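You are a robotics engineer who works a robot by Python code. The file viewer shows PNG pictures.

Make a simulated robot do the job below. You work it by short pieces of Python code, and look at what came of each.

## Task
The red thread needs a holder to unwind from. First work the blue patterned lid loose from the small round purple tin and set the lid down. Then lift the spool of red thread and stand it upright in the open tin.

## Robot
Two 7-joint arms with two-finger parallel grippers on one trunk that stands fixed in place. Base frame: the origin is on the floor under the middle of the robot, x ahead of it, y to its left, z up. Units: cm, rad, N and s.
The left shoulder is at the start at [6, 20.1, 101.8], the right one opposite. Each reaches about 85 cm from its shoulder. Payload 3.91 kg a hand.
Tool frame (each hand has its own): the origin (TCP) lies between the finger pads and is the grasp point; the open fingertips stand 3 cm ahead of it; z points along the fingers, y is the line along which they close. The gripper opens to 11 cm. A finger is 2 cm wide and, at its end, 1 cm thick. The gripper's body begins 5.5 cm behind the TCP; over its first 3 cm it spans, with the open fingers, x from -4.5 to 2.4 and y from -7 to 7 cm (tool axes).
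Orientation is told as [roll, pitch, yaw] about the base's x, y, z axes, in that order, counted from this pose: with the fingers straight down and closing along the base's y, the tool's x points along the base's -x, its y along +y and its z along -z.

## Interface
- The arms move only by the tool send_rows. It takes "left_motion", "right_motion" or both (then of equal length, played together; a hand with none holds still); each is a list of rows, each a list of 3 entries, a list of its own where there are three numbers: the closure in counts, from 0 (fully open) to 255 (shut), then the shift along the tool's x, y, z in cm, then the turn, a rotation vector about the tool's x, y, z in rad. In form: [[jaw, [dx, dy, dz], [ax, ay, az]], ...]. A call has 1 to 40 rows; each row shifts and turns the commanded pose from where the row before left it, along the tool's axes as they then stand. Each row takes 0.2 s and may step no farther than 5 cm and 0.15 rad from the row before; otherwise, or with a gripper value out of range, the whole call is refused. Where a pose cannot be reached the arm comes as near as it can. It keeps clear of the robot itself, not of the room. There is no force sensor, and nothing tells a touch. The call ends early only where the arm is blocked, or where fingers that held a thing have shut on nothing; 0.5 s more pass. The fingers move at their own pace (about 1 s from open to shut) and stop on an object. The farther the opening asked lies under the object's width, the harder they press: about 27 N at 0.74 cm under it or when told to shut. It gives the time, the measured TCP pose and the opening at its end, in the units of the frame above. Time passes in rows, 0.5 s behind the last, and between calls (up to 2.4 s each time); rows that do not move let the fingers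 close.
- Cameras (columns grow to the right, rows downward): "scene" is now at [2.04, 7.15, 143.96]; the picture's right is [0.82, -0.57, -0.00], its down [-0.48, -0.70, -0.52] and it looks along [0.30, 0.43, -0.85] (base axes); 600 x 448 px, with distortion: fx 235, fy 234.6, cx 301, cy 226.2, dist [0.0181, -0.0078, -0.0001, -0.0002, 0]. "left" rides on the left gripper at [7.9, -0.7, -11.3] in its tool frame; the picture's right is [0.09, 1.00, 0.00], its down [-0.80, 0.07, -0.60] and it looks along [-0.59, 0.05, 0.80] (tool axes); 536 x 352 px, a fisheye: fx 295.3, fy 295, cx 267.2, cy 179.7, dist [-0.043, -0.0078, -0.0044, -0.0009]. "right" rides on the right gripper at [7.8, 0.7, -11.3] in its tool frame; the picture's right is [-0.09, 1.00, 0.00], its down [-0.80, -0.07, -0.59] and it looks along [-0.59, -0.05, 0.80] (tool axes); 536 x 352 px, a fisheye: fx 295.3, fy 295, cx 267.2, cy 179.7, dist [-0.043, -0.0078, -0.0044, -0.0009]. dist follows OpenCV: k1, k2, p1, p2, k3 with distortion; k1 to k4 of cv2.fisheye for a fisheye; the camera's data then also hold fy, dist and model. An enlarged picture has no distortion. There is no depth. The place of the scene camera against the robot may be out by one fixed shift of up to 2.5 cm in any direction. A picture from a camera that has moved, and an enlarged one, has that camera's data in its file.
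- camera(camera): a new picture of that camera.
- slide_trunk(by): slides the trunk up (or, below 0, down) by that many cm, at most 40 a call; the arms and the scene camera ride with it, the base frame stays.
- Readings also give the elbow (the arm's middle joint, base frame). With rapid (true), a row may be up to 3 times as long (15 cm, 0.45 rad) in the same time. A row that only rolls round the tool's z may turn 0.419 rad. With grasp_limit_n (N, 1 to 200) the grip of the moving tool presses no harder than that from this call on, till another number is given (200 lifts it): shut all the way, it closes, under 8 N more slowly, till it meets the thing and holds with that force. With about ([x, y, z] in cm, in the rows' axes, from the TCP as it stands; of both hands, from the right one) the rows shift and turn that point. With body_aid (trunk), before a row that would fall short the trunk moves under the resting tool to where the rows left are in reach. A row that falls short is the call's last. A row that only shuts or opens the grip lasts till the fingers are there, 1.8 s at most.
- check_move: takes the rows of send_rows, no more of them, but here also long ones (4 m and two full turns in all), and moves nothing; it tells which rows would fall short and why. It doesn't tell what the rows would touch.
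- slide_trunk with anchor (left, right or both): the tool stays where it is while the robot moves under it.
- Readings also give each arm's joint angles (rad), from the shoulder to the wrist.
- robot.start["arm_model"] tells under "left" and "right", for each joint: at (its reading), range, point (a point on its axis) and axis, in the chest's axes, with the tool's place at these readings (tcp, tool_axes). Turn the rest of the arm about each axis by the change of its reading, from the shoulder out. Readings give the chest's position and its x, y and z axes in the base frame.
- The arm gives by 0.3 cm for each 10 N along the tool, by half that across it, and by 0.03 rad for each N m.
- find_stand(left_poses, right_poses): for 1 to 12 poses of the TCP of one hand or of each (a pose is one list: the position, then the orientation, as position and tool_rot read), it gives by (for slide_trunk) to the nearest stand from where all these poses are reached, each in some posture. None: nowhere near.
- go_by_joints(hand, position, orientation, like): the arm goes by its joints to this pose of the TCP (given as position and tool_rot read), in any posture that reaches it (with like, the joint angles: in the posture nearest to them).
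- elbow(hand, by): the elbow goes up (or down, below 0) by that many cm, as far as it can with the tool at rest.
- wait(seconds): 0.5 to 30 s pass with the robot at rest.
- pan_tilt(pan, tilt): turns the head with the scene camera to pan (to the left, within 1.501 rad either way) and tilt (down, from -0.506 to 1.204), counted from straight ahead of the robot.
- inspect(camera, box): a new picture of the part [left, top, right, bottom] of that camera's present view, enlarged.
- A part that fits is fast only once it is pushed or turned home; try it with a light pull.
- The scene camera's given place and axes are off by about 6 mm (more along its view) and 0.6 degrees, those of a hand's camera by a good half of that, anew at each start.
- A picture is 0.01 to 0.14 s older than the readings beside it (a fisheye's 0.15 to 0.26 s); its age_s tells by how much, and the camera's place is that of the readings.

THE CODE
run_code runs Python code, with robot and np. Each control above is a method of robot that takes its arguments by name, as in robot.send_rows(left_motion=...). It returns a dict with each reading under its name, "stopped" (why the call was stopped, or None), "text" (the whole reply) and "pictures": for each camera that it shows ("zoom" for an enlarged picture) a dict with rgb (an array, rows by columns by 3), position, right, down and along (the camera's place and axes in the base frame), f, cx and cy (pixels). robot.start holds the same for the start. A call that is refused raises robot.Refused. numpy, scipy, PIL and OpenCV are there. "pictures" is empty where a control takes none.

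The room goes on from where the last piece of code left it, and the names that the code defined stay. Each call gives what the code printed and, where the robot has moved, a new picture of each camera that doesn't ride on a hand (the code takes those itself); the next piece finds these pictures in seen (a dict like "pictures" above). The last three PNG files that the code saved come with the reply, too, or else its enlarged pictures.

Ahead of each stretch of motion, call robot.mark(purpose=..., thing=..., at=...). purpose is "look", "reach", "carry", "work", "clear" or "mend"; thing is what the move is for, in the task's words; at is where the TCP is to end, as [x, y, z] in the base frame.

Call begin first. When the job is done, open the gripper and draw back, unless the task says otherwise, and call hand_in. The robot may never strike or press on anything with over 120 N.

Request:
begin()

```text
The code runs in /workdir/runs/start0.
time_s: 0.0
left_position: [36.35, 47.25, 99.87]
left_tool_rot: [-0.002, 0.003, 0.0]
left_opening: 11.0
left_joint angles: [0.485, 0.15, -0.087, 1.632, -0.302, 1.182, -0.48]
left_elbow: [10.42, 34.15, 132.37]
right_position: [44.13, 6.76, 102.5]
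right_tool_rot: [0.0, 0.004, -0.001]
right_opening: 10.99
right_joint angles: [-0.78, 0.723, -0.12, 1.339, -0.195, 1.312, 0.754]
right_elbow: [21.96, -14.04, 131.09]
trunk travel left (down, up): [-46.2, 12.8]
chest position: [0.18, 0.14, 101.74]
chest axes: [[1.0, 0.0004, -0.0016], [-0.0004, 1.0, -0.0013], [0.0016, 0.0013, 1.0]]
head pan, tilt: [0.965, 1.018]
at 0 s; pictures: scene
```

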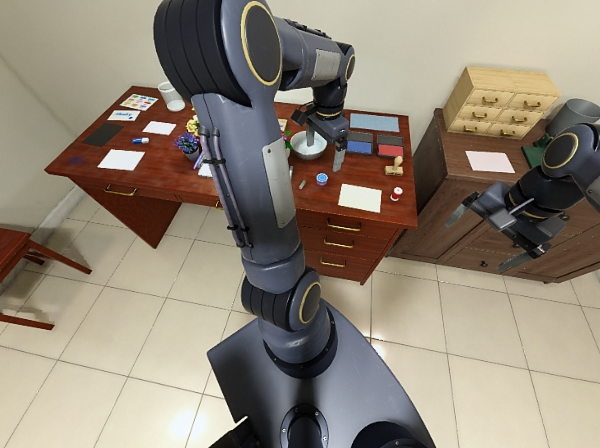

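```python
from PIL import Image
import json
print({k:v for k,v in robot.start.items() if k not in ('pictures',)})
def save(p,name,scale=1):
    im=Image.fromarray(np.asarray(p['rgb']).astype(np.uint8))
    if scale!=1: im=im.resize((int(im.width*scale),int(im.height*scale)),Image.LANCZOS)
    im.save(name)
def meta(p): return {k:v for k,v in p.items() if k!='rgb'}
r=robot.inspect(camera='scene',box=[280,110,430,222]); z0=r['pictures']['zoom']; save(z0,'z0.png'); print(meta(z0), z0['rgb'].shape)
r=robot.camera(camera='left'); l0=r['pictures']['left']; save(l0,'l0.png',2); print(meta(l0))
r=robot.camera(camera='right'); r0=r['pictures']['right']; save(r0,'r0.png',2); print(meta(r0))
```

```text
{'stopped': None, 'text': 'time_s: 0.0\nleft_position: [36.35, 47.25, 99.87]\nleft_tool_rot: [-0.002, 0.003, 0.0]\nleft_opening: 11.0\nleft_joint angles: [0.485, 0.15, -0.087, 1.632, -0.302, 1.182, -0.48]\nleft_elbow: [10.42, 34.15, 132.37]\nright_position: [44.13, 6.76, 102.5]\nright_tool_rot: [0.0, 0.004, -0.001]\nright_opening: 10.99\nright_joint angles: [-0.78, 0.723, -0.12, 1.339, -0.195, 1.312, 0.754]\nright_elbow: [21.96, -14.04, 131.09]\ntrunk travel left (down, up): [-46.2, 12.8]\nchest position: [0.18, 0.14, 101.74]\nchest axes: [[1.0, 0.0004, -0.0016], [-0.0004, 1.0, -0.0013], [0.0016, 0.0013, 1.0]]\nhead pan, tilt: [0.965, 1.018]', 'time_s': 0.0, 'left_position': [36.35, 47.25, 99.87], 'left_tool_rot': [-0.002, 0.003, 0.0], 'left_opening': 11.0, 'left_joint angles': [0.485, 0.15, -0.087, 1.632, -0.302, 1.182, -0.48], 'left_elbow': [10.42, 34.15, 132.37], 'right_position': [44.13, 6.76, 102.5], 'right_tool_rot': [0.0, 0.004, -0.001], 'right_opening': 10.99, 'right_joint angles': [-0.78, 0.723, -0.12, 1.339, -0.195, 1.312, 0.754], 'right_elbow': [21.96, -14.04, 131.09], 'trunk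 travel left (down, up)': [-46.2, 12.8], 'chest position': [0.18, 0.14, 101.74], 'chest axes': [[1.0, 0.0004, -0.0016], [-0.0004, 1.0, -0.0013], [0.0016, 0.0013, 1.0]], 'head pan, tilt': [0.965, 1.018], 'arm_model': {'left': {'at': [0.48555, 0.15045, -0.08727, 1.63101, -0.30264, 1.18229, -0.48014], 'range': [[-2.25147, 2.25147], [-1.46608, 2.05949], [-2.56563, 2.56563], [0.03491, 2.6529], [-2.86234, 2.86234], [-2.00713, 2.00713], [-3.00197, 3.00197]], 'point': [[5.86, 14.51, -15.07], [5.84, 20.01, 0.06], [7.17, 24.11, 9.24], [10.27, 33.66, 30.66], [18.48, 37.93, 26.9], [35.9, 47.02, 18.92], [35.92, 47.03, 11.92]], 'axis': [[-0.0015, 0.3417, 0.9398], [-0.4663, 0.8312, -0.3029], [-0.1311, -0.4036, -0.9055], [-0.5408, 0.7946, -0.2759], [-0.8215, -0.4284, 0.3764], [-0.4623, 0.8867, 0.0003], [-0.0021, -0.0015, 1.0]], 'slides': [False, False, False, False, False, False, False], 'tcp': [35.95, 47.05, -1.58], 'tool_axes': [[-1.0, -0.0004, -0.0021], [-0.0004, 1.0, 0.0015], [0.0021, 0.0015, -1.0]]}, 'right': {'at': [-0.78103, 0.72239, -0.12113, 1.33814, -0.19583, 1.31301, 0.75328], 'range': [[-2.25147, 2.25147], [-1.46608, 2.05949], [-2.56563, 2.56563], [0.03491, 2.6529], [-2.86234, 2.86234], [-2.00713, 2.00713], [-3.00197, 3.00197]], 'point': [[5.86, -14.73, -15.11], [5.84, -20.27, 0.01], [10.59, -18.45, 8.78], [21.67, -14.22, 29.25], [28.72, -7.62, 26.73], [43.7, 6.42, 21.37], [43.71, 6.43, 14.37]], 'axis': [[0.0015, 0.3441, -0.939], [-0.7043, 0.6669, 0.2433], [0.4683, 0.1789, 0.8653], [-0.6347, 0.7494, 0.1885], [0.7061, 0.6615, -0.2526], [-0.6836, 0.7298, 0.0003], [0.0017, 0.0019, -1.0]], 'slides': [False, False, False, False, False, False, False], 'tcp': [43.73, 6.46, 0.87], 'tool_axes': [[-1.0, 0.0005, -0.0017], [0.0005, 1.0, 0.0019], [0.0017, 0.0019, -1.0]]}}}
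{'position': array([  2.04,   7.15, 143.96]), 'right': array([ 8.228e-01, -5.684e-01, -6.000e-04]), 'down': array([-0.4844, -0.7007, -0.5238]), 'along': array([ 0.2973,  0.4313, -0.8518]), 'f': 939.7, 'cx': 85.1, 'cy': 463.3, 'age_s': 0.051} (447, 600, 3)
{'position': array([ 28.39,  46.62, 111.36]), 'right': array([-0.0896,  0.996 , -0.0013]), 'down': array([0.8015, 0.0728, 0.5936]), 'along': array([ 0.5912,  0.0521, -0.8047]), 'f': 295.3, 'cx': 267.2, 'cy': 179.7, 'fy': 295.0, 'dist': array([-0.043 , -0.0078, -0.0044, -0.0009]), 'model': 'fisheye', 'age_s': 0.16}
{'position': array([ 36.21,   7.42, 113.79]), 'right': array([8.92e-02, 9.96e-01, 2.00e-04]), 'down': array([ 0.8016, -0.072 ,  0.5936]), 'along': array([ 0.5912, -0.0527, -0.8048]), 'f': 295.3, 'cx': 267.2, 'cy': 179.7, 'fy': 295.0, 'dist': array([-0.043 , -0.0078, -0.0044, -0.0009]), 'model': 'fisheye', 'age_s': 0.217}
at 0 s; pictures: z0.png, l0.png, r0.png
```

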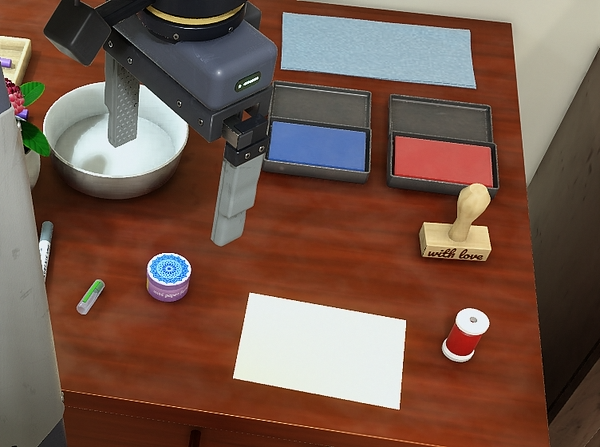

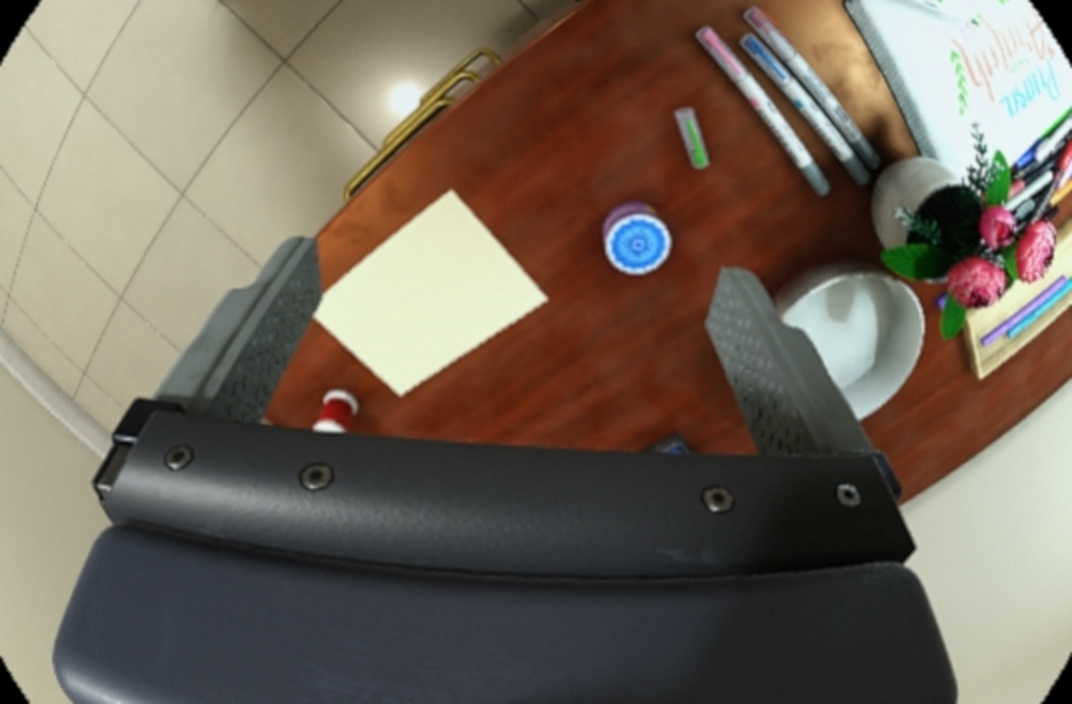

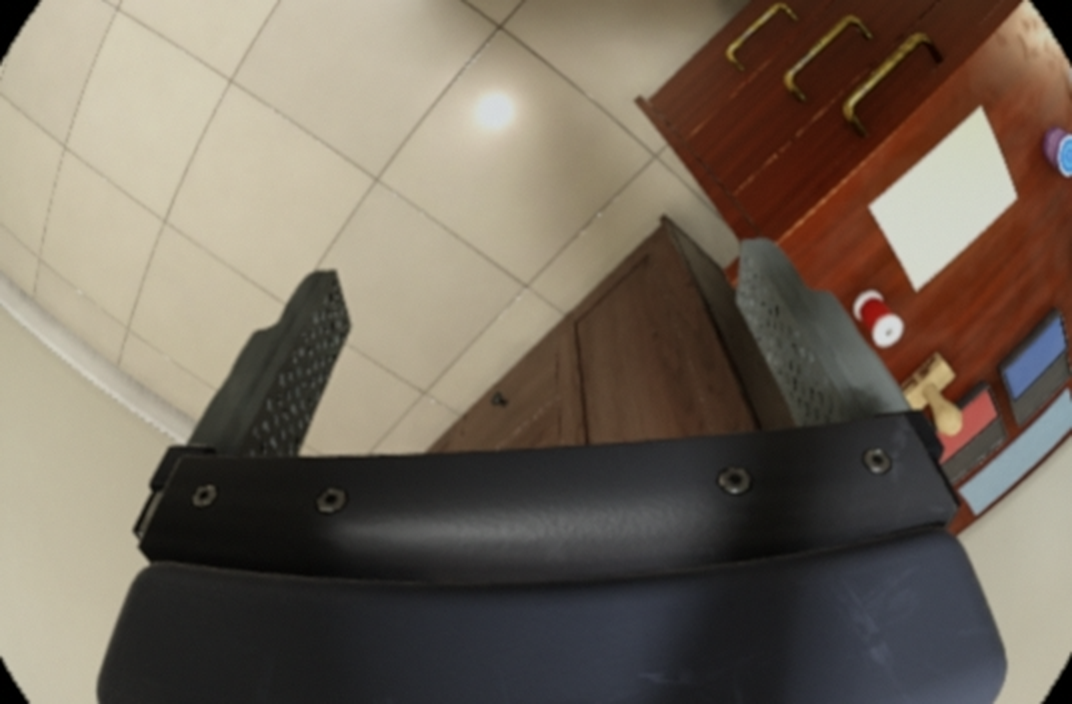

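```python
r=robot.inspect(camera='scene',box=[302,165,342,195]); z1=r['pictures']['zoom']; save(z1,'z1.png'); print(meta(z1), z1['rgb'].shape)
r=robot.inspect(camera='scene',box=[377,179,417,209]); z2=r['pictures']['zoom']; save(z2,'z2.png'); print(meta(z2), z2['rgb'].shape)
r=robot.inspect(camera='left',box=[278,92,358,146]); z3=r['pictures']['zoom']; save(z3,'z3.png'); print(meta(z3), z3['rgb'].shape)
```

```text
{'position': array([  2.04,   7.15, 143.96]), 'right': array([ 8.228e-01, -5.684e-01, -6.000e-04]), 'down': array([-0.4844, -0.7007, -0.5238]), 'along': array([ 0.2973,  0.4313, -0.8518]), 'f': 3500.7, 'cx': -12.7, 'cy': 911.7, 'age_s': 0.051} (447, 600, 3)
{'position': array([  2.04,   7.15, 143.96]), 'right': array([ 8.228e-01, -5.684e-01, -6.000e-04]), 'down': array([-0.4844, -0.7007, -0.5238]), 'along': array([ 0.2973,  0.4313, -0.8518]), 'f': 3491.2, 'cx': -1121.7, 'cy': 701.0, 'age_s': 0.051} (447, 600, 3)
{'position': array([ 28.39,  46.62, 111.36]), 'right': array([-0.0896,  0.996 , -0.0013]), 'down': array([0.8015, 0.0728, 0.5936]), 'along': array([ 0.5912,  0.0521, -0.8047]), 'f': 1823.4, 'cx': -67.6, 'cy': 664.3, 'age_s': 0.16} (536, 536, 3)
at 0 s; pictures: z1.png, z2.png, z3.png
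```

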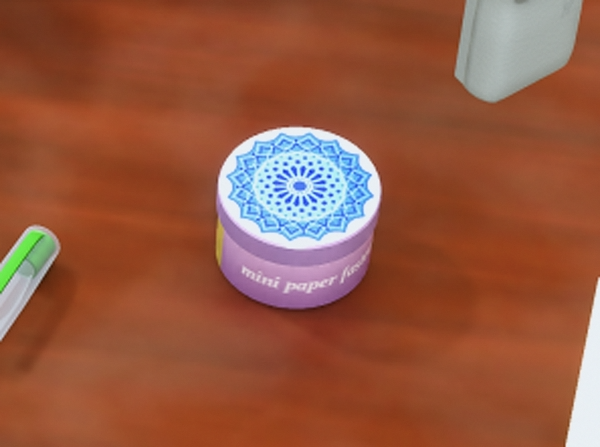

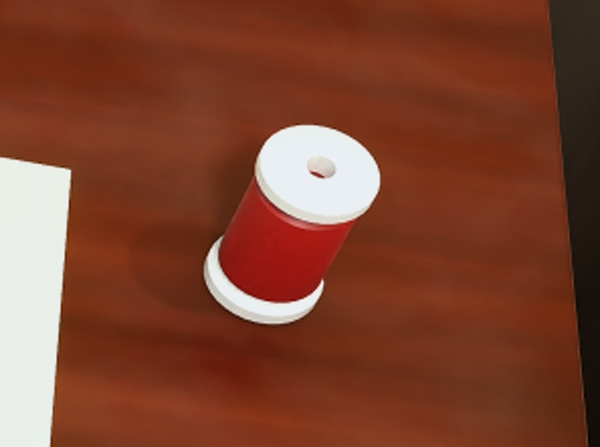

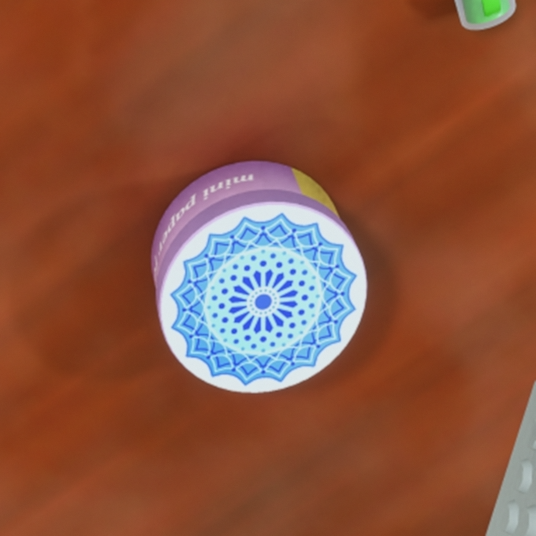

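```python
import cv2
from scipy.spatial.transform import Rotation as Rot
def ray(p,u,v):
    fx=p['f']; fy=p.get('fy',fx)
    K=np.array([[fx,0,p['cx']],[0,fy,p['cy']],[0,0,1.]])
    pt=np.array([[[u,v]]],float)
    if 'dist' in p and p.get('model')=='fisheye':
        x,y=cv2.fisheye.undistortPoints(pt,K,np.array(p['dist'],float)).ravel()
    elif 'dist' in p:
        x,y=cv2.undistortPoints(pt,K,np.array(p['dist'],float)).ravel()
    else:
        x,y=(u-p['cx'])/fx,(v-p['cy'])/fy
    d=x*np.array(p['right'])+y*np.array(p['down'])+np.array(p['along'])
    return np.array(p['position'],float),d/np.linalg.norm(d)
def proj(p,P):
    P=np.atleast_2d(np.array(P,float))-np.array(p['position'])
    c=np.stack([P@np.array(p['right']),P@np.array(p['down']),P@np.array(p['along'])],1)
    fx=p['f']; fy=p.get('fy',fx)
    K=np.array([[fx,0,p['cx']],[0,fy,p['cy']],[0,0,1.]])
    if 'dist' in p and p.get('model')=='fisheye':
        return cv2.fisheye.projectPoints(c.reshape(-1,1,3),np.zeros(3),np.zeros(3),K,np.array(p['dist'],float))[0].reshape(-1,2)
    elif 'dist' in p:
        return cv2.projectPoints(c.reshape(-1,1,3),np.zeros(3),np.zeros(3),K,np.array(p['dist'],float))[0].reshape(-1,2)
    return np.stack([fx*c[:,0]/c[:,2]+p['cx'],fy*c[:,1]/c[:,2]+p['cy']],1)
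def tri(*obs):
    A=np.zeros((3,3));b=np.zeros(3);rs=[ray(*o) for o in obs]
    for o,d in rs:
        M=np.eye(3)-np.outer(d,d);A+=M;b+=M@o
    X=np.linalg.solve(A,b)
    return X.round(2),[round(float(np.linalg.norm(np.cross(X-o,d))),2) for o,d in rs]
def onz(p,u,v,z):
    o,d=ray(p,u,v); return o+d*(z-o[2])/d[2]
print('lid',tri((z1,299.5,186),(z3,263,302)))
# card corners
zs=[(250,293),(406,319.5),(399,408.5),(233.5,378)]
ls=[(548/2,299/2),(401/2,396/2),None,(452/2,190/2)]
rs=[(1017/2,197/2),(917/2,291/2),(869/2,206/2),(981/2,106/2)]
for a,b,c in zip(zs,ls,rs):
    if b: print('s+l',tri((z0,*a),(l0,*b)),'l+r',tri((l0,*b),(r0,*c)))
    print('s+r',tri((z0,*a),(r0,*c)))
print('spool',tri((z2,320,167),(r0,888/2,331/2)))
r=robot.inspect(camera='right',box=[410,135,470,185]); z4=r['pictures']['zoom']; save(z4,'z4.png'); print(meta(z4), z4['rgb'].shape)
r=robot.inspect(camera='right',box=[486,50,536,100]); z5=r['pictures']['zoom']; save(z5,'z5.png'); print(meta(z5), z5['rgb'].shape)
r=robot.inspect(camera='left',box=[145,180,195,230]); z6=r['pictures']['zoom']; save(z6,'z6.png'); print(meta(z6), z6['rgb'].shape)
```

```text
lid (array([44.28, 54.71, 76.79]), [0.31, 0.31])
s+l (array([50.61, 49.49, 74.  ]), [0.31, 0.31]) l+r (array([49.45, 49.45, 76.  ]), [0.32, 0.32])
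s+r (array([49.  , 47.78, 77.36]), [0.35, 0.35])
s+l (array([60.74, 38.21, 74.21]), [0.19, 0.19]) l+r (array([59.26, 38.65, 76.01]), [0.25, 0.25])
s+r (array([57.8 , 36.6 , 78.39]), [0.27, 0.27])
s+r (array([50.52, 30.07, 78.13]), [0.37, 0.37])
s+l (array([42.43, 42.21, 74.42]), [0.31, 0.31]) l+r (array([41.76, 42.56, 76.11]), [0.26, 0.26])
s+r (array([41.56, 41.16, 77.21]), [0.45, 0.45])
spool (array([58.66, 31.34, 82.67]), [0.12, 0.12])
{'position': array([ 36.21,   7.42, 113.79]), 'right': array([8.92e-02, 9.96e-01, 2.00e-04]), 'down': array([ 0.8016, -0.072 ,  0.5936]), 'along': array([ 0.5912, -0.0527, -0.8048]), 'f': 1638.0, 'cx': -871.6, 'cy': 404.8, 'age_s': 0.217} (536, 536, 3)
{'position': array([ 36.21,   7.42, 113.79]), 'right': array([8.92e-02, 9.96e-01, 2.00e-04]), 'down': array([ 0.8016, -0.072 ,  0.5936]), 'along': array([ 0.5912, -0.0527, -0.8048]), 'f': 745.3, 'cx': -745.0, 'cy': 712.9, 'age_s': 0.217} (536, 536, 3)
{'position': array([ 28.39,  46.62, 111.36]), 'right': array([-0.0896,  0.996 , -0.0013]), 'down': array([0.8015, 0.0728, 0.5936]), 'along': array([ 0.5912,  0.0521, -0.8047]), 'f': 1999.5, 'cx': 966.4, 'cy': 82.0, 'age_s': 0.16} (536, 536, 3)
at 0 s; pictures: z4.png, z5.png, z6.png
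```

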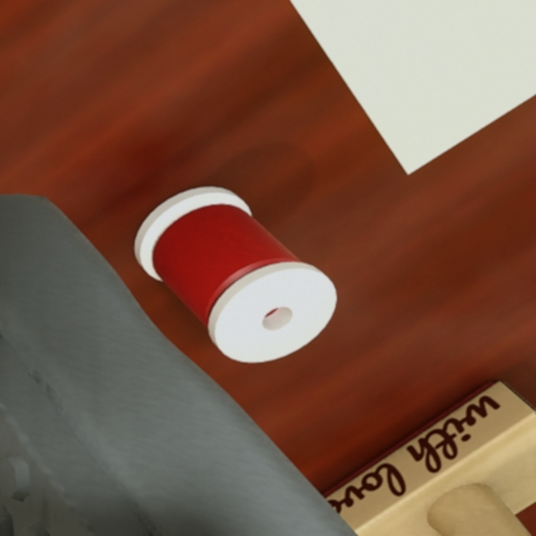

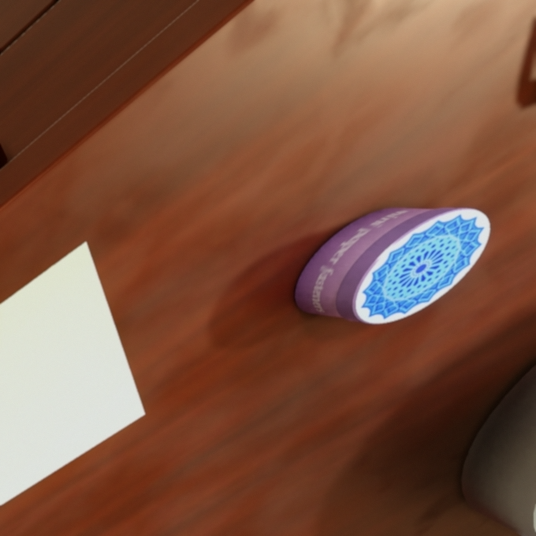

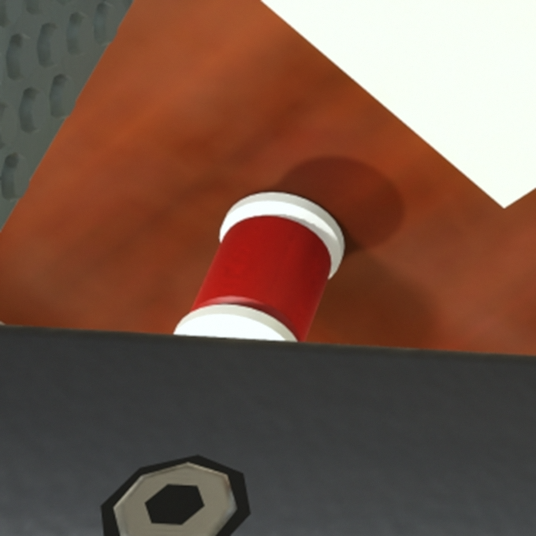

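```python
from scipy.optimize import least_squares
print('lid',tri((z3,263,302),(z5,421,268.5)))
print('card c',tri((z4,408.5,174.5),(z6,505,208)))
P=[tri((z3,263,302),(z5,421,268.5))[0]]+[tri((l0,*b),(r0,*c))[0] for b,c in zip(ls,rs) if b]
O=[(z1,299.5,186)]+[(z0,*a) for a,b in zip(zs,ls) if b]
def f(s):
    out=[]
    for X,o in zip(P,O):
        c,d=ray(*o); out+=list(np.cross(X-c-s,d))
    return out+list(0.03*s)
s=least_squares(f,np.zeros(3)); print(s.x,np.round(s.fun,2))
SH=s.x
def sh(p): 
    q=dict(p); q['position']=np.array(p['position'])+SH; return q
for z in (75.5,76,76.5):
    print(z,[onz(sh(z0),*a,z).round(2) for a in zs])
    c=[onz(sh(z0),*a,z) for a in zs]; print([np.linalg.norm(c[i]-c[i-1]).round(2) for i in range(4)])
print('spool top',tri((sh(z2),320.5,167),(z4,277,319)))
def circ(c,r,z,n=90):
    t=np.linspace(0,2*np.pi,n); return np.stack([c[0]+r*np.cos(t),c[1]+r*np.sin(t),np.full(n,z)],1)
def draw(p,curves,name,scale=2,col=(0,255,0)):
    im=cv2.resize(np.asarray(p['rgb']).astype(np.uint8),None,fx=scale,fy=scale,interpolation=cv2.INTER_CUBIC)
    for C in curves:
        uv=(proj(p,C)+0.5)*scale-0.5
        for q in uv: cv2.circle(im,(int(round(q[0])),int(round(q[1]))),1,col,-1)
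    Image.fromarray(im).save(name)
L=P[0]
cs=[circ(L,1.95,L[2]),circ(L,1.95,L[2]-0.8),circ(L,1.87,76)]
draw(sh(z1),cs,'a.png');draw(z3,cs,'b.png');draw(z5,cs,'c.png')
```

```text
lid (array([43.62, 54.52, 78.36]), [0.33, 0.33])
card c (array([59.31, 38.63, 75.92]), [0.24, 0.24])
[ 0.47817055  1.59179712 -0.82373251] [ 0.04  0.03  0.05 -0.03 -0.02 -0.03  0.03  0.    0.03 -0.05 -0.02 -0.04
  0.01  0.05 -0.02]
75.5 [array([49.83, 49.71, 75.5 ]), array([59.69, 38.92, 75.5 ]), array([51.95, 31.98, 75.5 ]), array([42.14, 42.81, 75.5 ])]
[np.float64(10.33), np.float64(14.62), np.float64(10.39), np.float64(14.61)]
76 [array([49.48, 49.41, 76.  ]), array([59.27, 38.7 , 76.  ]), array([51.59, 31.81, 76.  ]), array([41.85, 42.56, 76.  ])]
[np.float64(10.25), np.float64(14.51), np.float64(10.31), np.float64(14.5)]
76.5 [array([49.13, 49.11, 76.5 ]), array([58.84, 38.48, 76.5 ]), array([51.22, 31.64, 76.5 ]), array([41.56, 42.31, 76.5 ])]
[np.float64(10.18), np.float64(14.4), np.float64(10.24), np.float64(14.39)]
spool top (array([60.91, 33.67, 79.9 ]), [0.09, 0.09])
at 0 s; pictures: a.png, b.png, c.png
```

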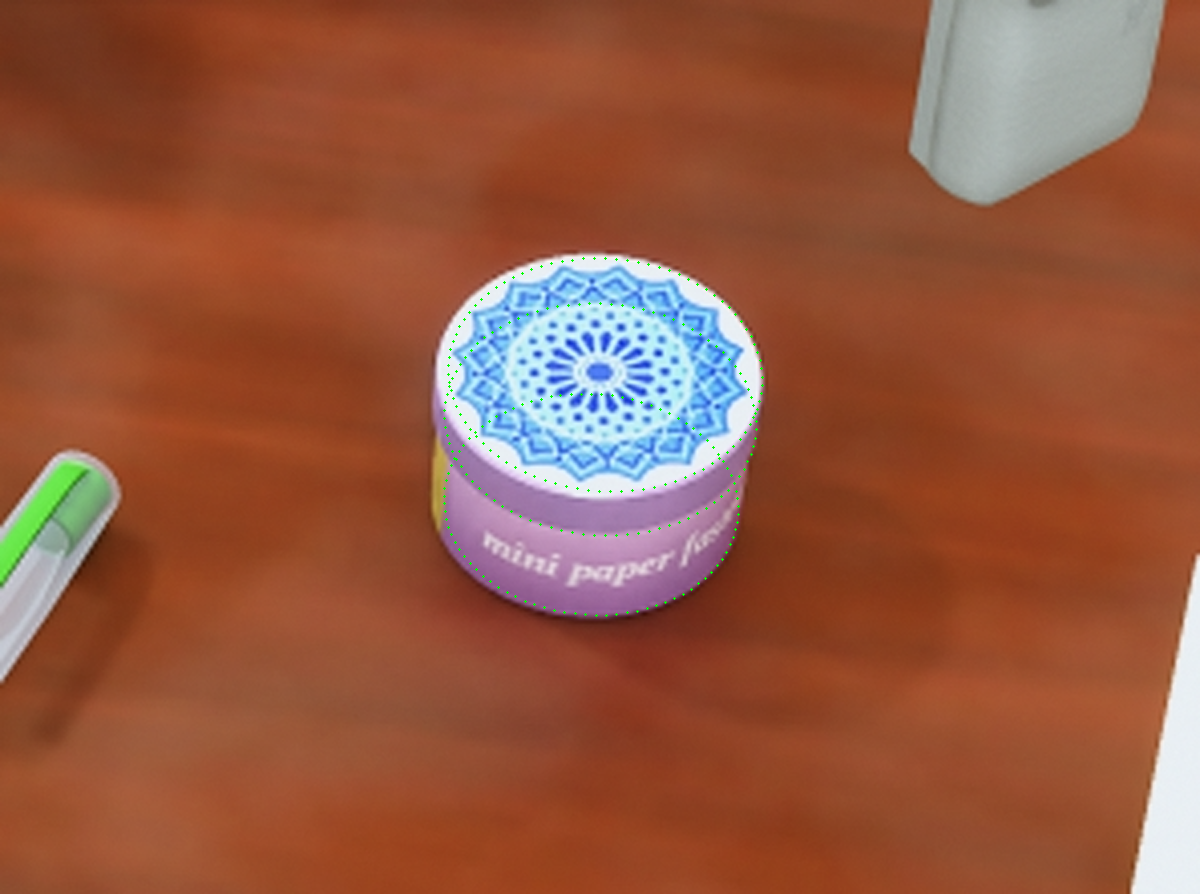

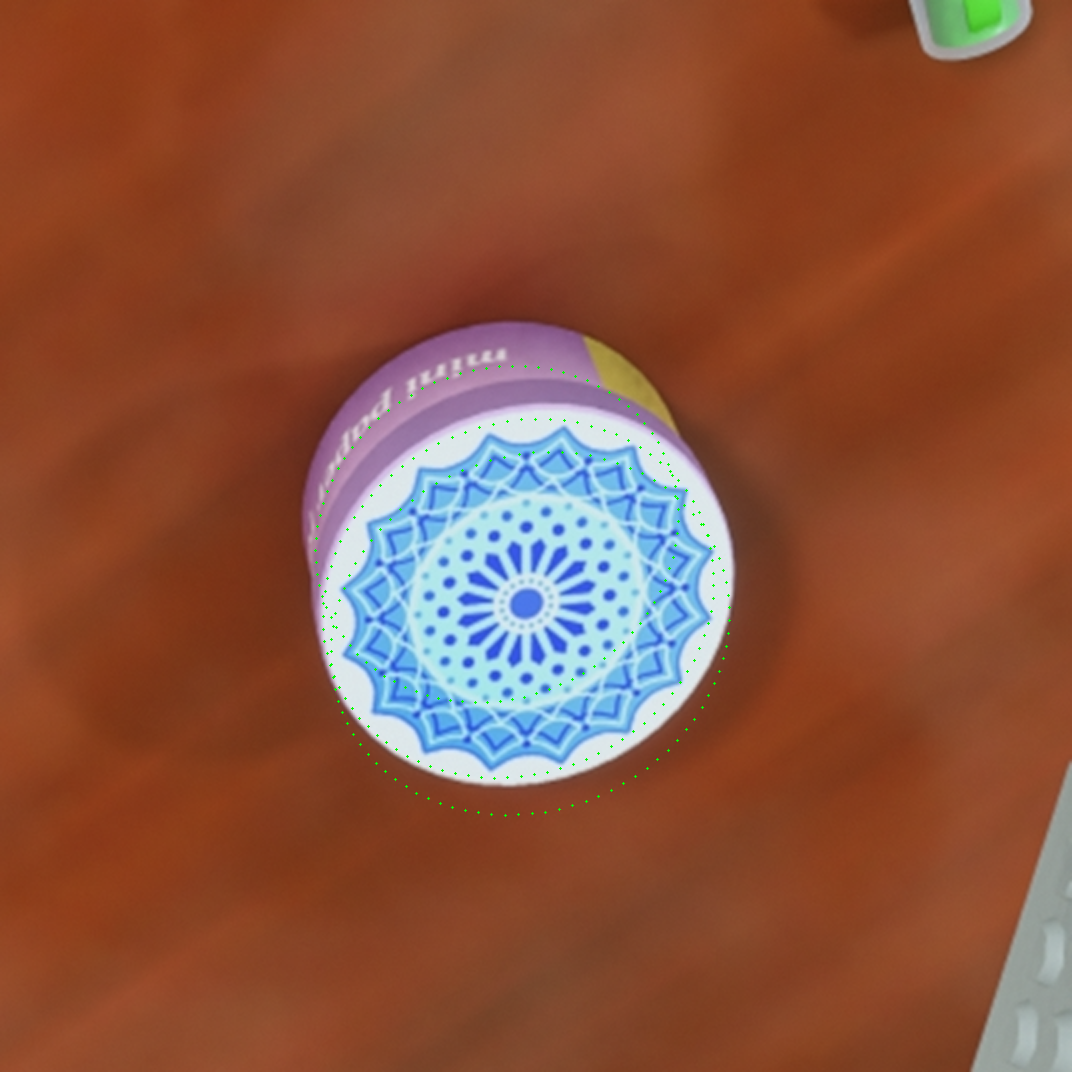

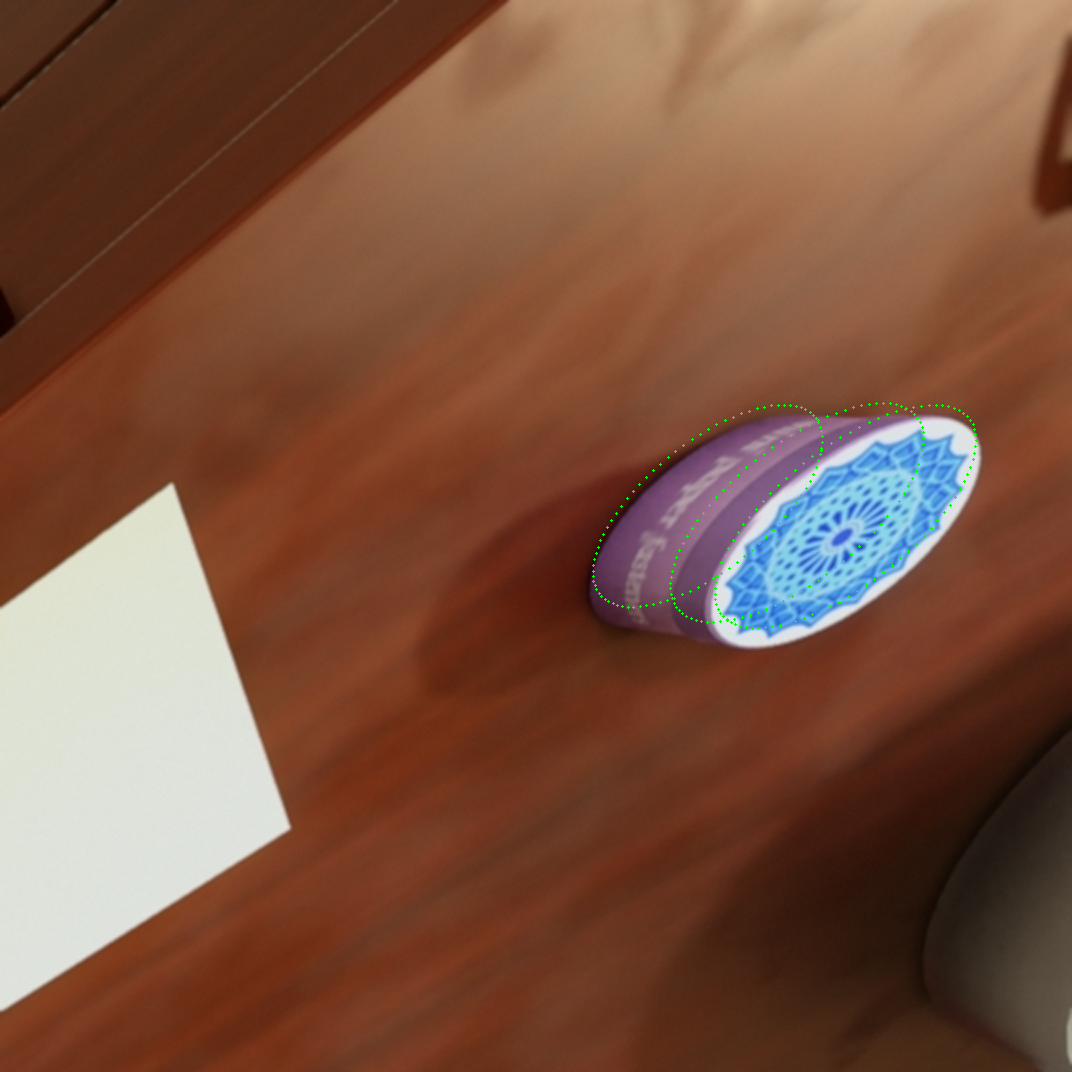

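```python
r=robot.inspect(camera='left',box=[335,120,455,240]); f1=r['pictures']['zoom']; save(f1,'f1.png',2)
r=robot.inspect(camera='scene',box=[430,185,560,282]); f2=r['pictures']['zoom']; save(f2,'f2.png',2)
r=robot.inspect(camera='scene',box=[285,115,365,175]); f3=r['pictures']['zoom']; save(f3,'f3.png',2)
```

```text
at 0 s; pictures: f1.png, f2.png, f3.png
```

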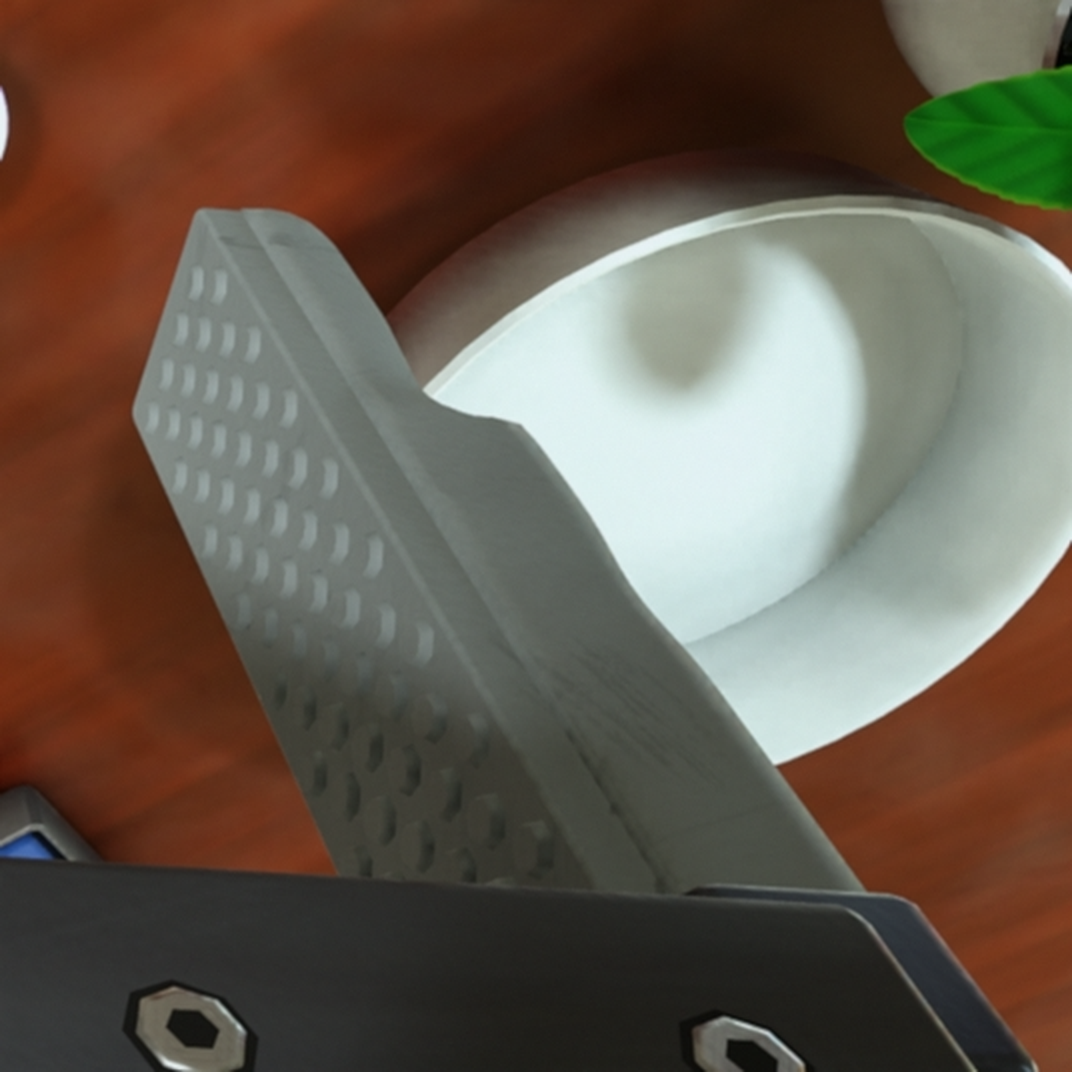

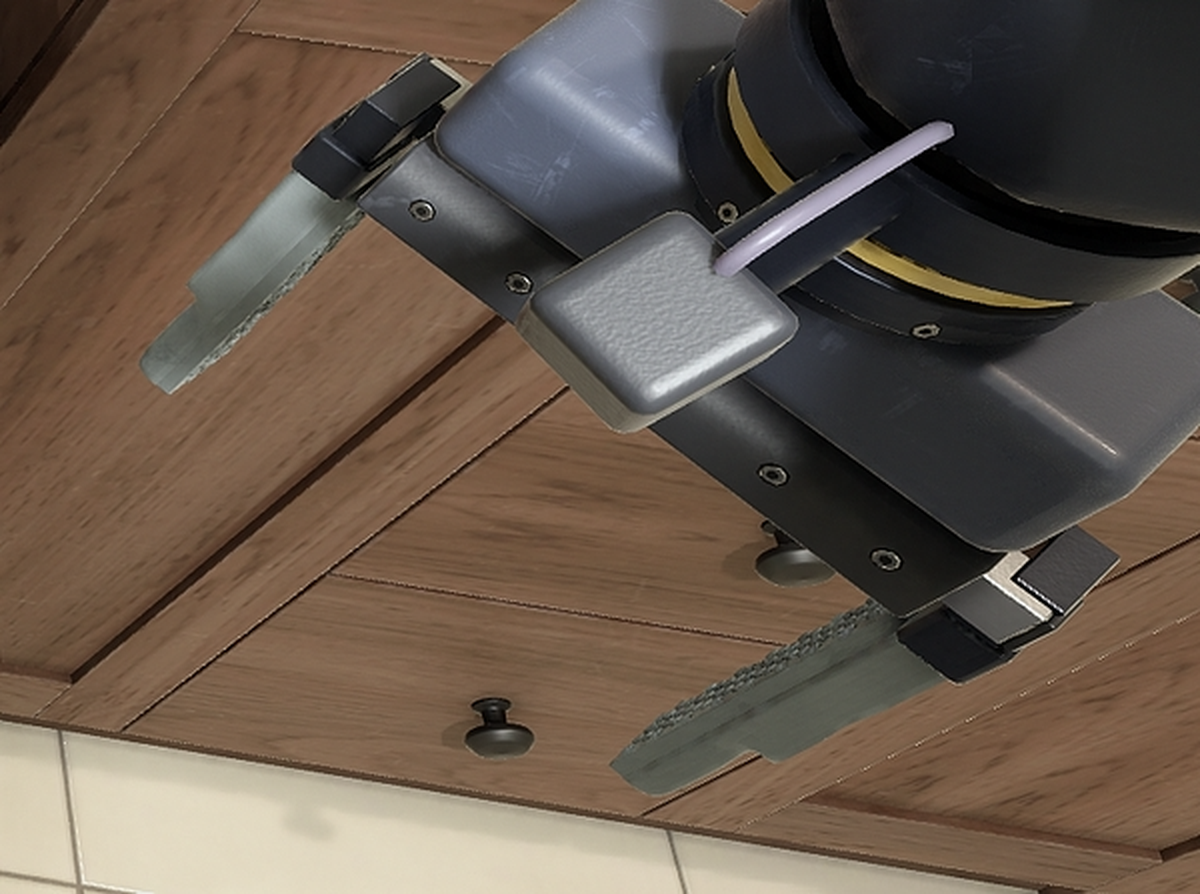

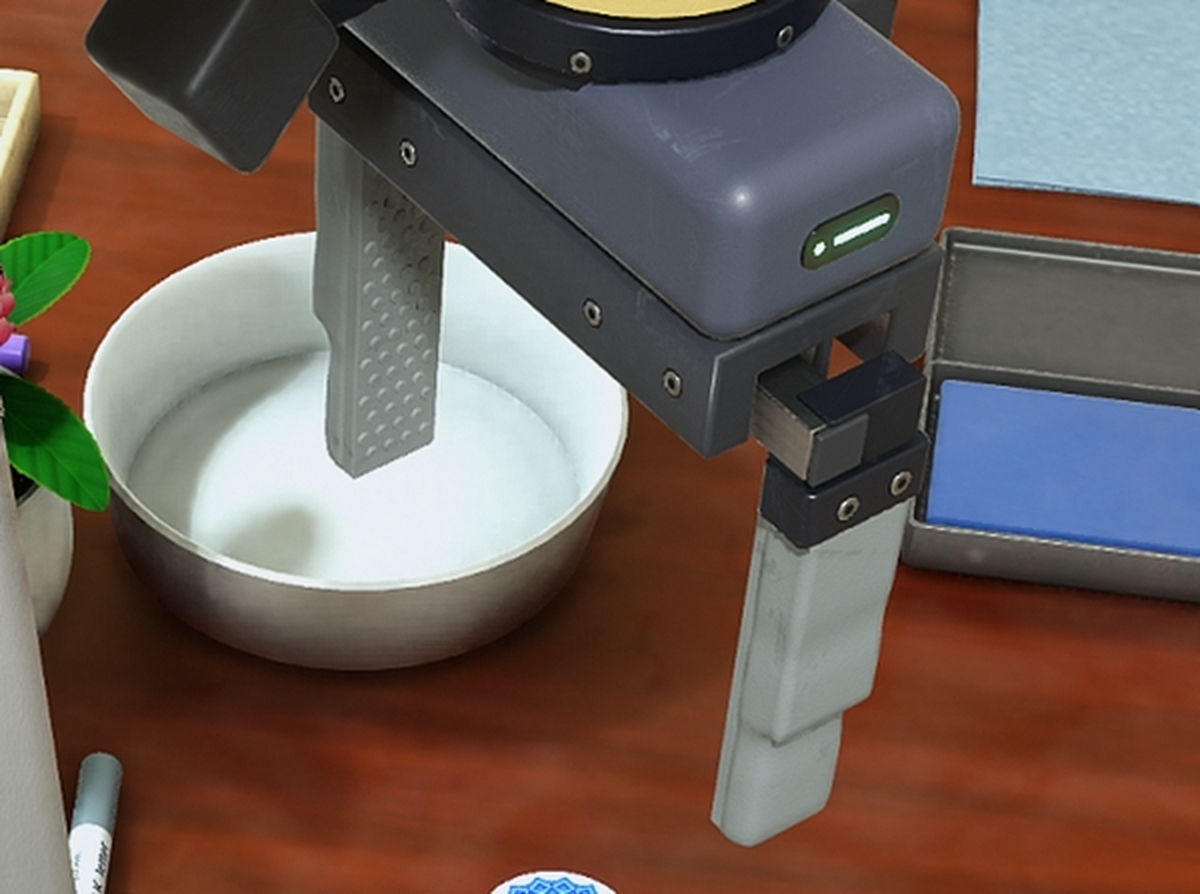

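```python
R0=np.diag([-1.,1,-1])
def Rof(rpy): return Rot.from_euler('xyz',rpy).as_matrix()@R0
def rpyof(R): return Rot.from_matrix(R@R0.T).as_euler('xyz')
st=robot.start
def pose(st,h): return np.array(st[h+'_position'],float),Rof(st[h+'_tool_rot'])
pl,Rl=pose(st,'left')
for uv in [(200,210),(133,412),(600,890),(337,875)]:
    o,d=ray(f1,uv[0]/2,uv[1]/2); o=Rl.T@(o-pl); d=Rl.T@d
    print((o+d*(5.5-o[1])/d[1]).round(2))
E1=onz(l0,580/2,3/2,76);E2=onz(l0,330/2,222/2,76);E3=onz(r0,1020/2,5/2,76);E4=onz(r0,780/2,238/2,76)
print('edge',E1.round(1),E2.round(1),E3.round(1),E4.round(1), onz(sh(z0),64,390,76).round(1),onz(sh(z0),420,446,76).round(1))
e=(E2-E1)/np.linalg.norm(E2-E1); n=np.array([-e[1],e[0],0]); print(e,n,'tin from edge',(L-E1)@n)
for nm,uv in dict(green1=(686,110),green2=(700,166),pen=(824,190),pen0=(702,32)).items(): print(nm,onz(l0,uv[0]/2,uv[1]/2,76.4).round(1))
for nm,uv in dict(bowlfront=(120,198),stampL=(420,258),stampR=(490,262),padL=(262,174),padR=(368,184),redge=(545,400)).items(): print(nm,onz(sh(z0),*uv,76).round(1))
def Rside(A,th,camup):
    A=np.radians(A);th=np.radians(th)
    z=np.array([np.cos(th)*np.cos(A),np.cos(th)*np.sin(A),-np.sin(th)])
    x=np.array([np.sin(th)*np.cos(A),np.sin(th)*np.sin(A),np.cos(th)])*(1 if camup else -1)
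    return np.stack([x,np.cross(z,x),z],1)
for camup in (0,1):
  for A in (50,63):
    for th in (15,25):
      for back in (0,3):
        R=Rside(A,th,camup); a=np.array([np.cos(np.radians(A)),np.sin(np.radians(A)),0])
        T=np.array([43.4,54.6,77.2])-back*a
        p=T-2.5*R[:,2]
        try:
            r=robot.find_stand(left_poses=[[T[0],T[1],82,0,0,np.radians(A-90)]],right_poses=[list(p)+list(rpyof(R))])
            print(camup,A,th,back,r['text'])
        except Exception as ex: print(ex)
```

```text
[0.91 5.5  3.25]
[-1.11  5.5   3.29]
[ 0.94  5.5  -4.36]
[-1.13  5.5  -2.28]
edge [28.8 49.2 76. ] [44.1 34.2 76. ] [31.3 48.1 76. ] [54.4 24.2 76. ] [28.7 50.  76. ] [50.3 28.  76. ]
[ 0.7125968 -0.7015738  0.       ] [0.7015738 0.7125968 0.       ] tin from edge 14.138037991588229
green1 [34.6 56.3 76.4]
green2 [38.1 57.9 76.4]
pen [38.1 67.2 76.4]
pen0 [29.4 56.5 76.4]
bowlfront [46.8 66.7 76. ]
stampL [65.9 43.5 76. ]
stampR [71.1 39.3 76. ]
padL [61.  61.2 76. ]
padR [68.9 53.9 76. ]
redge [62.7 25.2 76. ]
0 50 15 0 by: None
0 50 15 3 by: -10.0
0 50 25 0 by: None
0 50 25 3 by: -10.0
0 63 15 0 by: None
0 63 15 3 by: -10.0
0 63 25 0 by: None
0 63 25 3 by: -10.0
1 50 15 0 by: None
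1 50 15 3 by: -10.0
1 50 25 0 by: None
1 50 25 3 by: -10.0
1 63 15 0 by: None
1 63 15 3 by: -10.0
1 63 25 0 by: None
1 63 25 3 by: -10.0
at 0 s; pictures: scene
```

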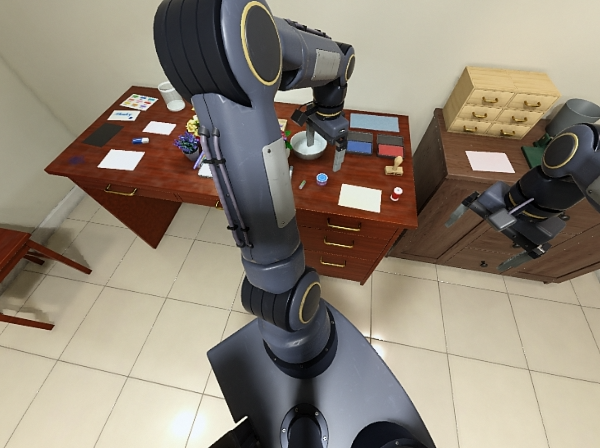

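```python
AM=robot.start['arm_model']
def fk(h,q,chest=None,dz=0):
    m=AM[h]; R=np.eye(3); t=np.zeros(3); pts=[]
    for i in range(7):
        p=np.array(m['point'][i]); a=np.array(m['axis'][i]); a=a/np.linalg.norm(a)
        pts.append(R@p+t)
        Ri=Rot.from_rotvec(a*(q[i]-m['at'][i])).as_matrix()
        t=R@(p-Ri@p)+t; R=R@Ri
    c=np.array(robot.start['chest position'])+[0,0,dz]; C=np.array(robot.start['chest axes']).T
    return C@(R@np.array(m['tcp'])+t)+c, C@R@np.array(m['tool_axes']).T, [C@x+c for x in pts]
print(fk('right',st['right_joint angles'])[:2], fk('left',st['left_joint angles'])[0])
def ik(h,p,R,q0,dz=0,w=0.05):
    rg=np.array(AM[h]['range']); q0=np.clip(q0,rg[:,0]+1e-3,rg[:,1]-1e-3)
    def f(q):
        a,B,_=fk(h,q,dz=dz); return np.r_[a-p,20*Rot.from_matrix(B@R.T).as_rotvec(),w*(q-q0)]
    s=least_squares(f,q0,bounds=(rg[:,0],rg[:,1])); return s.x,np.linalg.norm(s.fun[:6])
def rel(p0,Ra,p1,Rb,j): return [j,list(map(float,Ra.T@(p1-p0))),list(map(float,Rot.from_matrix(Ra.T@Rb).as_rotvec()))]
pr,Rr=pose(st,'right')
for camup in (0,1):
  for A,th in ((63,15),(63,25),(50,25)):
    for back in (0,3):
      for dz in (0,-10,-15):
        R=Rside(A,th,camup); a=np.array([np.cos(np.radians(A)),np.sin(np.radians(A)),0])
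        T=np.array([43.4,54.6,77.2])-back*a; p=T-2.5*R[:,2]
        q,e=ik('right',p,R,np.array(st['right_joint angles']),dz)
        print(camup,A,th,back,dz,q.round(2),round(e,2),fk('right',q,dz=dz)[2][3].round(0))
R=Rside(63,25,0); p=np.array([43.4,54.6,77.2])-2.5*R[:,2]
print(robot.check_move(right_motion=[rel(pr,Rr,p,R,0)])['text'])
```

```text
(array([ 43.88746779,   6.6387047 , 102.47243391]), array([[-1.00000180e+00,  7.17708582e-04, -1.32136114e-03],
       [ 7.10507574e-04,  1.00000158e+00,  1.43248300e-03],
       [ 1.32091127e-03,  1.43004849e-03, -1.00000348e+00]])) [ 36.1158151   47.15149657 100.03895831]
0 63 15 0 0 [-1.11  2.03 -0.45  0.33  0.09 -0.2   0.21] 0.0 [19. 11. 97.]
0 63 15 0 -10 [-1.19  1.75 -0.42  0.62 -0.13 -0.2   0.42] 0.0 [18. 11. 97.]
0 63 15 0 -15 [-1.19  1.64 -0.37  0.66 -0.24 -0.15  0.47] 0.0 [18. 10. 95.]
0 63 15 3 0 [-1.17  1.89 -0.38  0.68  0.06 -0.4   0.21] 0.0 [ 18.  11. 102.]
0 63 15 3 -10 [-1.23  1.65 -0.39  0.87 -0.06 -0.34  0.33] 0.0 [ 17.  11. 100.]
0 63 15 3 -15 [-1.24  1.54 -0.38  0.91 -0.14 -0.28  0.38] 0.0 [17. 10. 99.]
0 63 25 0 0 [-1.05  1.99 -0.06  0.26 -0.47  0.07  0.35] 0.0 [21. 10. 98.]
0 63 25 0 -10 [-1.08  1.71 -0.05  0.51 -0.5   0.1   0.39] 0.0 [22.  9. 97.]
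0 63 25 0 -15 [-1.08  1.62  0.01  0.53 -0.49  0.17  0.33] 0.0 [22.  8. 95.]
0 63 25 3 0 [-1.17  1.83 -0.36  0.66 -0.23 -0.16  0.46] 0.0 [ 19.  11. 104.]
0 63 25 3 -10 [-1.17  1.59 -0.24  0.8  -0.39 -0.07  0.49] 0.0 [ 19.   9. 102.]
0 63 25 3 -15 [-1.15  1.5  -0.16  0.81 -0.48  0.02  0.48] 0.0 [ 20.   8. 100.]
0 50 25 0 0 [-1.13  2.06 -0.04  0.13 -1.19  0.32  1.19] 0.3 [19. 11. 96.]
0 50 25 0 -10 [-1.25  1.8  -0.49  0.41 -0.49  0.27  0.96] 0.0 [16. 12. 95.]
0 50 25 0 -15 [-1.25  1.7  -0.4   0.44 -0.5   0.32  0.86] 0.0 [17. 11. 94.]
0 50 25 3 0 [-1.15  1.86 -0.03  0.57  1.24 -0.34 -1.19] 0.0 [ 19.  11. 103.]
0 50 25 3 -10 [-1.41  1.72 -0.7   0.72 -0.25  0.1   0.97] 0.0 [11. 13. 98.]
0 50 25 3 -15 [-1.38  1.6  -0.58  0.74 -0.37  0.16  0.94] 0.0 [12. 11. 97.]
1 63 15 0 0 [-0.9   2.06  0.75  0.33 -0.11 -0.2   2.25] 0.0 [25.  7. 95.]
1 63 15 0 -10 [-0.85  1.8   0.69  0.62  0.39 -0.28  1.84] 0.0 [28.  6. 93.]
1 63 15 0 -15 [-0.9   1.67  0.54  0.67  0.63 -0.25  1.79] 0.0 [27.  6. 93.]
1 63 15 3 0 [-0.71  2.    0.91  0.68 -0.11 -0.38  1.99] 0.0 [29.  3. 95.]
1 63 15 3 -10 [-0.76  1.73  0.73  0.87  0.26 -0.41  1.92] 0.0 [30.  3. 95.]
1 63 15 3 -15 [-0.81  1.6   0.62  0.91  0.43 -0.38  1.91] 0.0 [29.  3. 94.]
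1 63 25 0 0 [-0.93  2.03  0.85  0.26  1.32 -0.19  0.76] 0.0 [24.  8. 96.]
1 63 25 0 -10 [-1.18  1.74 -0.42  0.51  0.82  0.12  2.59] 0.0 [19. 11. 97.]
1 63 25 0 -15 [-1.2   1.65 -0.45  0.53  0.71  0.19  2.73] 0.0 [18. 10. 95.]
1 63 25 3 0 [-0.85  1.86  0.54  0.66  0.6  -0.26  1.78] 0.0 [ 27.   6. 101.]
1 63 25 3 -10 [-0.98  1.59  0.24  0.8   1.02 -0.18  1.73] 0.0 [ 25.   6. 101.]
1 63 25 3 -15 [-1.18  1.5  -0.23  0.81  1.06  0.03  2.16] 0.0 [ 19.   8. 100.]
1 50 25 0 0 [-1.12  2.06  0.06  0.13  1.84 -0.33  1.2 ] 0.3 [19. 11. 96.]
1 50 25 0 -10 [-1.01  1.82  0.7   0.41  1.19 -0.51  1.19] 0.0 [23.  9. 93.]
1 50 25 0 -15 [-1.01  1.74  0.73  0.44  1.28 -0.56  1.09] 0.0 [24.  8. 91.]
1 50 25 3 0 [-0.99  1.9   0.49  0.57  0.87 -0.48  1.74] 0.0 [ 24.   9. 101.]
1 50 25 3 -10 [-1.02  1.66  0.41  0.72  1.14 -0.5   1.59] 0.0 [24.  8. 99.]
1 50 25 3 -15 [-1.02  1.57  0.44  0.74  1.27 -0.52  1.45] 0.0 [24.  7. 97.]
every row is in reach
at 0 s; pictures: scene
```

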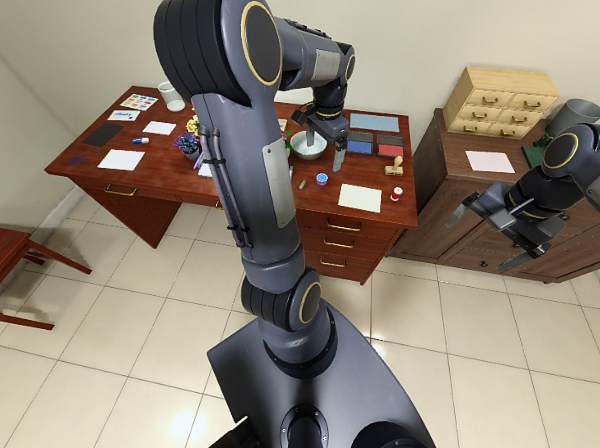

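```python
s0=seen['scene']
print('handle',tri((sh(s0),329,224),(r0,922/2,38/2)),tri((sh(s0),359,230),(r0,848/2,112/2)))
print('handle',tri((l0,485/2,50/2),(r0,922/2,38/2)),tri((l0,348/2,188/2),(r0,848/2,112/2)))
from scipy.spatial.transform import Slerp
from scipy.interpolate import CubicSpline
def cnt(w): return int(round(255*(1-w/11)))
def ease(n):
    t=np.arange(1,n+1)/n; return t*t*(3-2*t)
def bez(P,s):
    P=[np.array(x,float) for x in P]
    while len(P)>1: P=[a*(1-s)+b*s for a,b in zip(P[:-1],P[1:])]
    return P[0]
def path(P,Ra,Rb,ja,jb,n,rot_end=1.0):
    rv=Rot.from_matrix(Ra.T@Rb).as_rotvec(); rows=[]; p=np.array(P[0],float); R=Ra
    for k,s in enumerate(ease(n)):
        u=min(1,(k+1)/n/rot_end); u=u*u*(3-2*u)
        p2=bez(P,s); R2=Ra@Rot.from_rotvec(rv*u).as_matrix()
        rows.append(rel(p,R,p2,R2,int(round(ja+(jb-ja)*u)))); p,R=p2,R2
    return rows
def lim(rows): return round(max(np.linalg.norm(r[1]) for r in rows),2),round(max(np.linalg.norm(r[2]) for r in rows),3)
A=63; av=np.array([np.cos(np.radians(A)),np.sin(np.radians(A)),0]); bv=np.array([-av[1],av[0],0]); Z=np.array([0,0,1.])
RH=Rside(A,15,0); RL=Rof([0,0,np.radians(A-90)])
T0=np.array([43.35,54.6,0])
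pLh=T0+84.5*Z; pRh=T0-6.5*av+81.8*Z-3*RH[:,2]
ml=path([pl,pLh+10*Z+3*Z,pLh+10*Z],Rl,RL,0,cnt(6),18); mr=path([pr,pRh+10*Z],Rr,RH,0,cnt(6.5),18)
print(lim(ml),lim(mr),pRh)
print(robot.check_move(left_motion=ml,right_motion=mr)['text'])
# two-hand grip pose (10 cm higher, as the trunk has not yet sunk)
Tg=T0-3*av+(81.6+10)*Z
print(robot.check_move(left_motion=ml+[rel(pLh+10*Z,RL,Tg+4.7*Z,RL,cnt(4))],right_motion=mr+[rel(pRh+10*Z,RH,Tg+0.2*Z+0.5*av-3*RH[:,2],RH,cnt(3.8))])['text'])
```

```text
handle (array([37.8 , 41.4 , 68.33]), [0.04, 0.04]) (array([45.94, 33.52, 67.58]), [0.24, 0.24])
handle (array([35.7 , 43.42, 65.07]), [2.21, 2.21]) (array([45.28, 33.19, 68.18]), [0.67, 0.67])
(np.float64(1.17), np.float64(0.039)) (np.float64(3.4), np.float64(0.138)) [39.08349831 46.22651895 82.57645714]
every row is in reach
every row is in reach
at 0 s; pictures: scene
```

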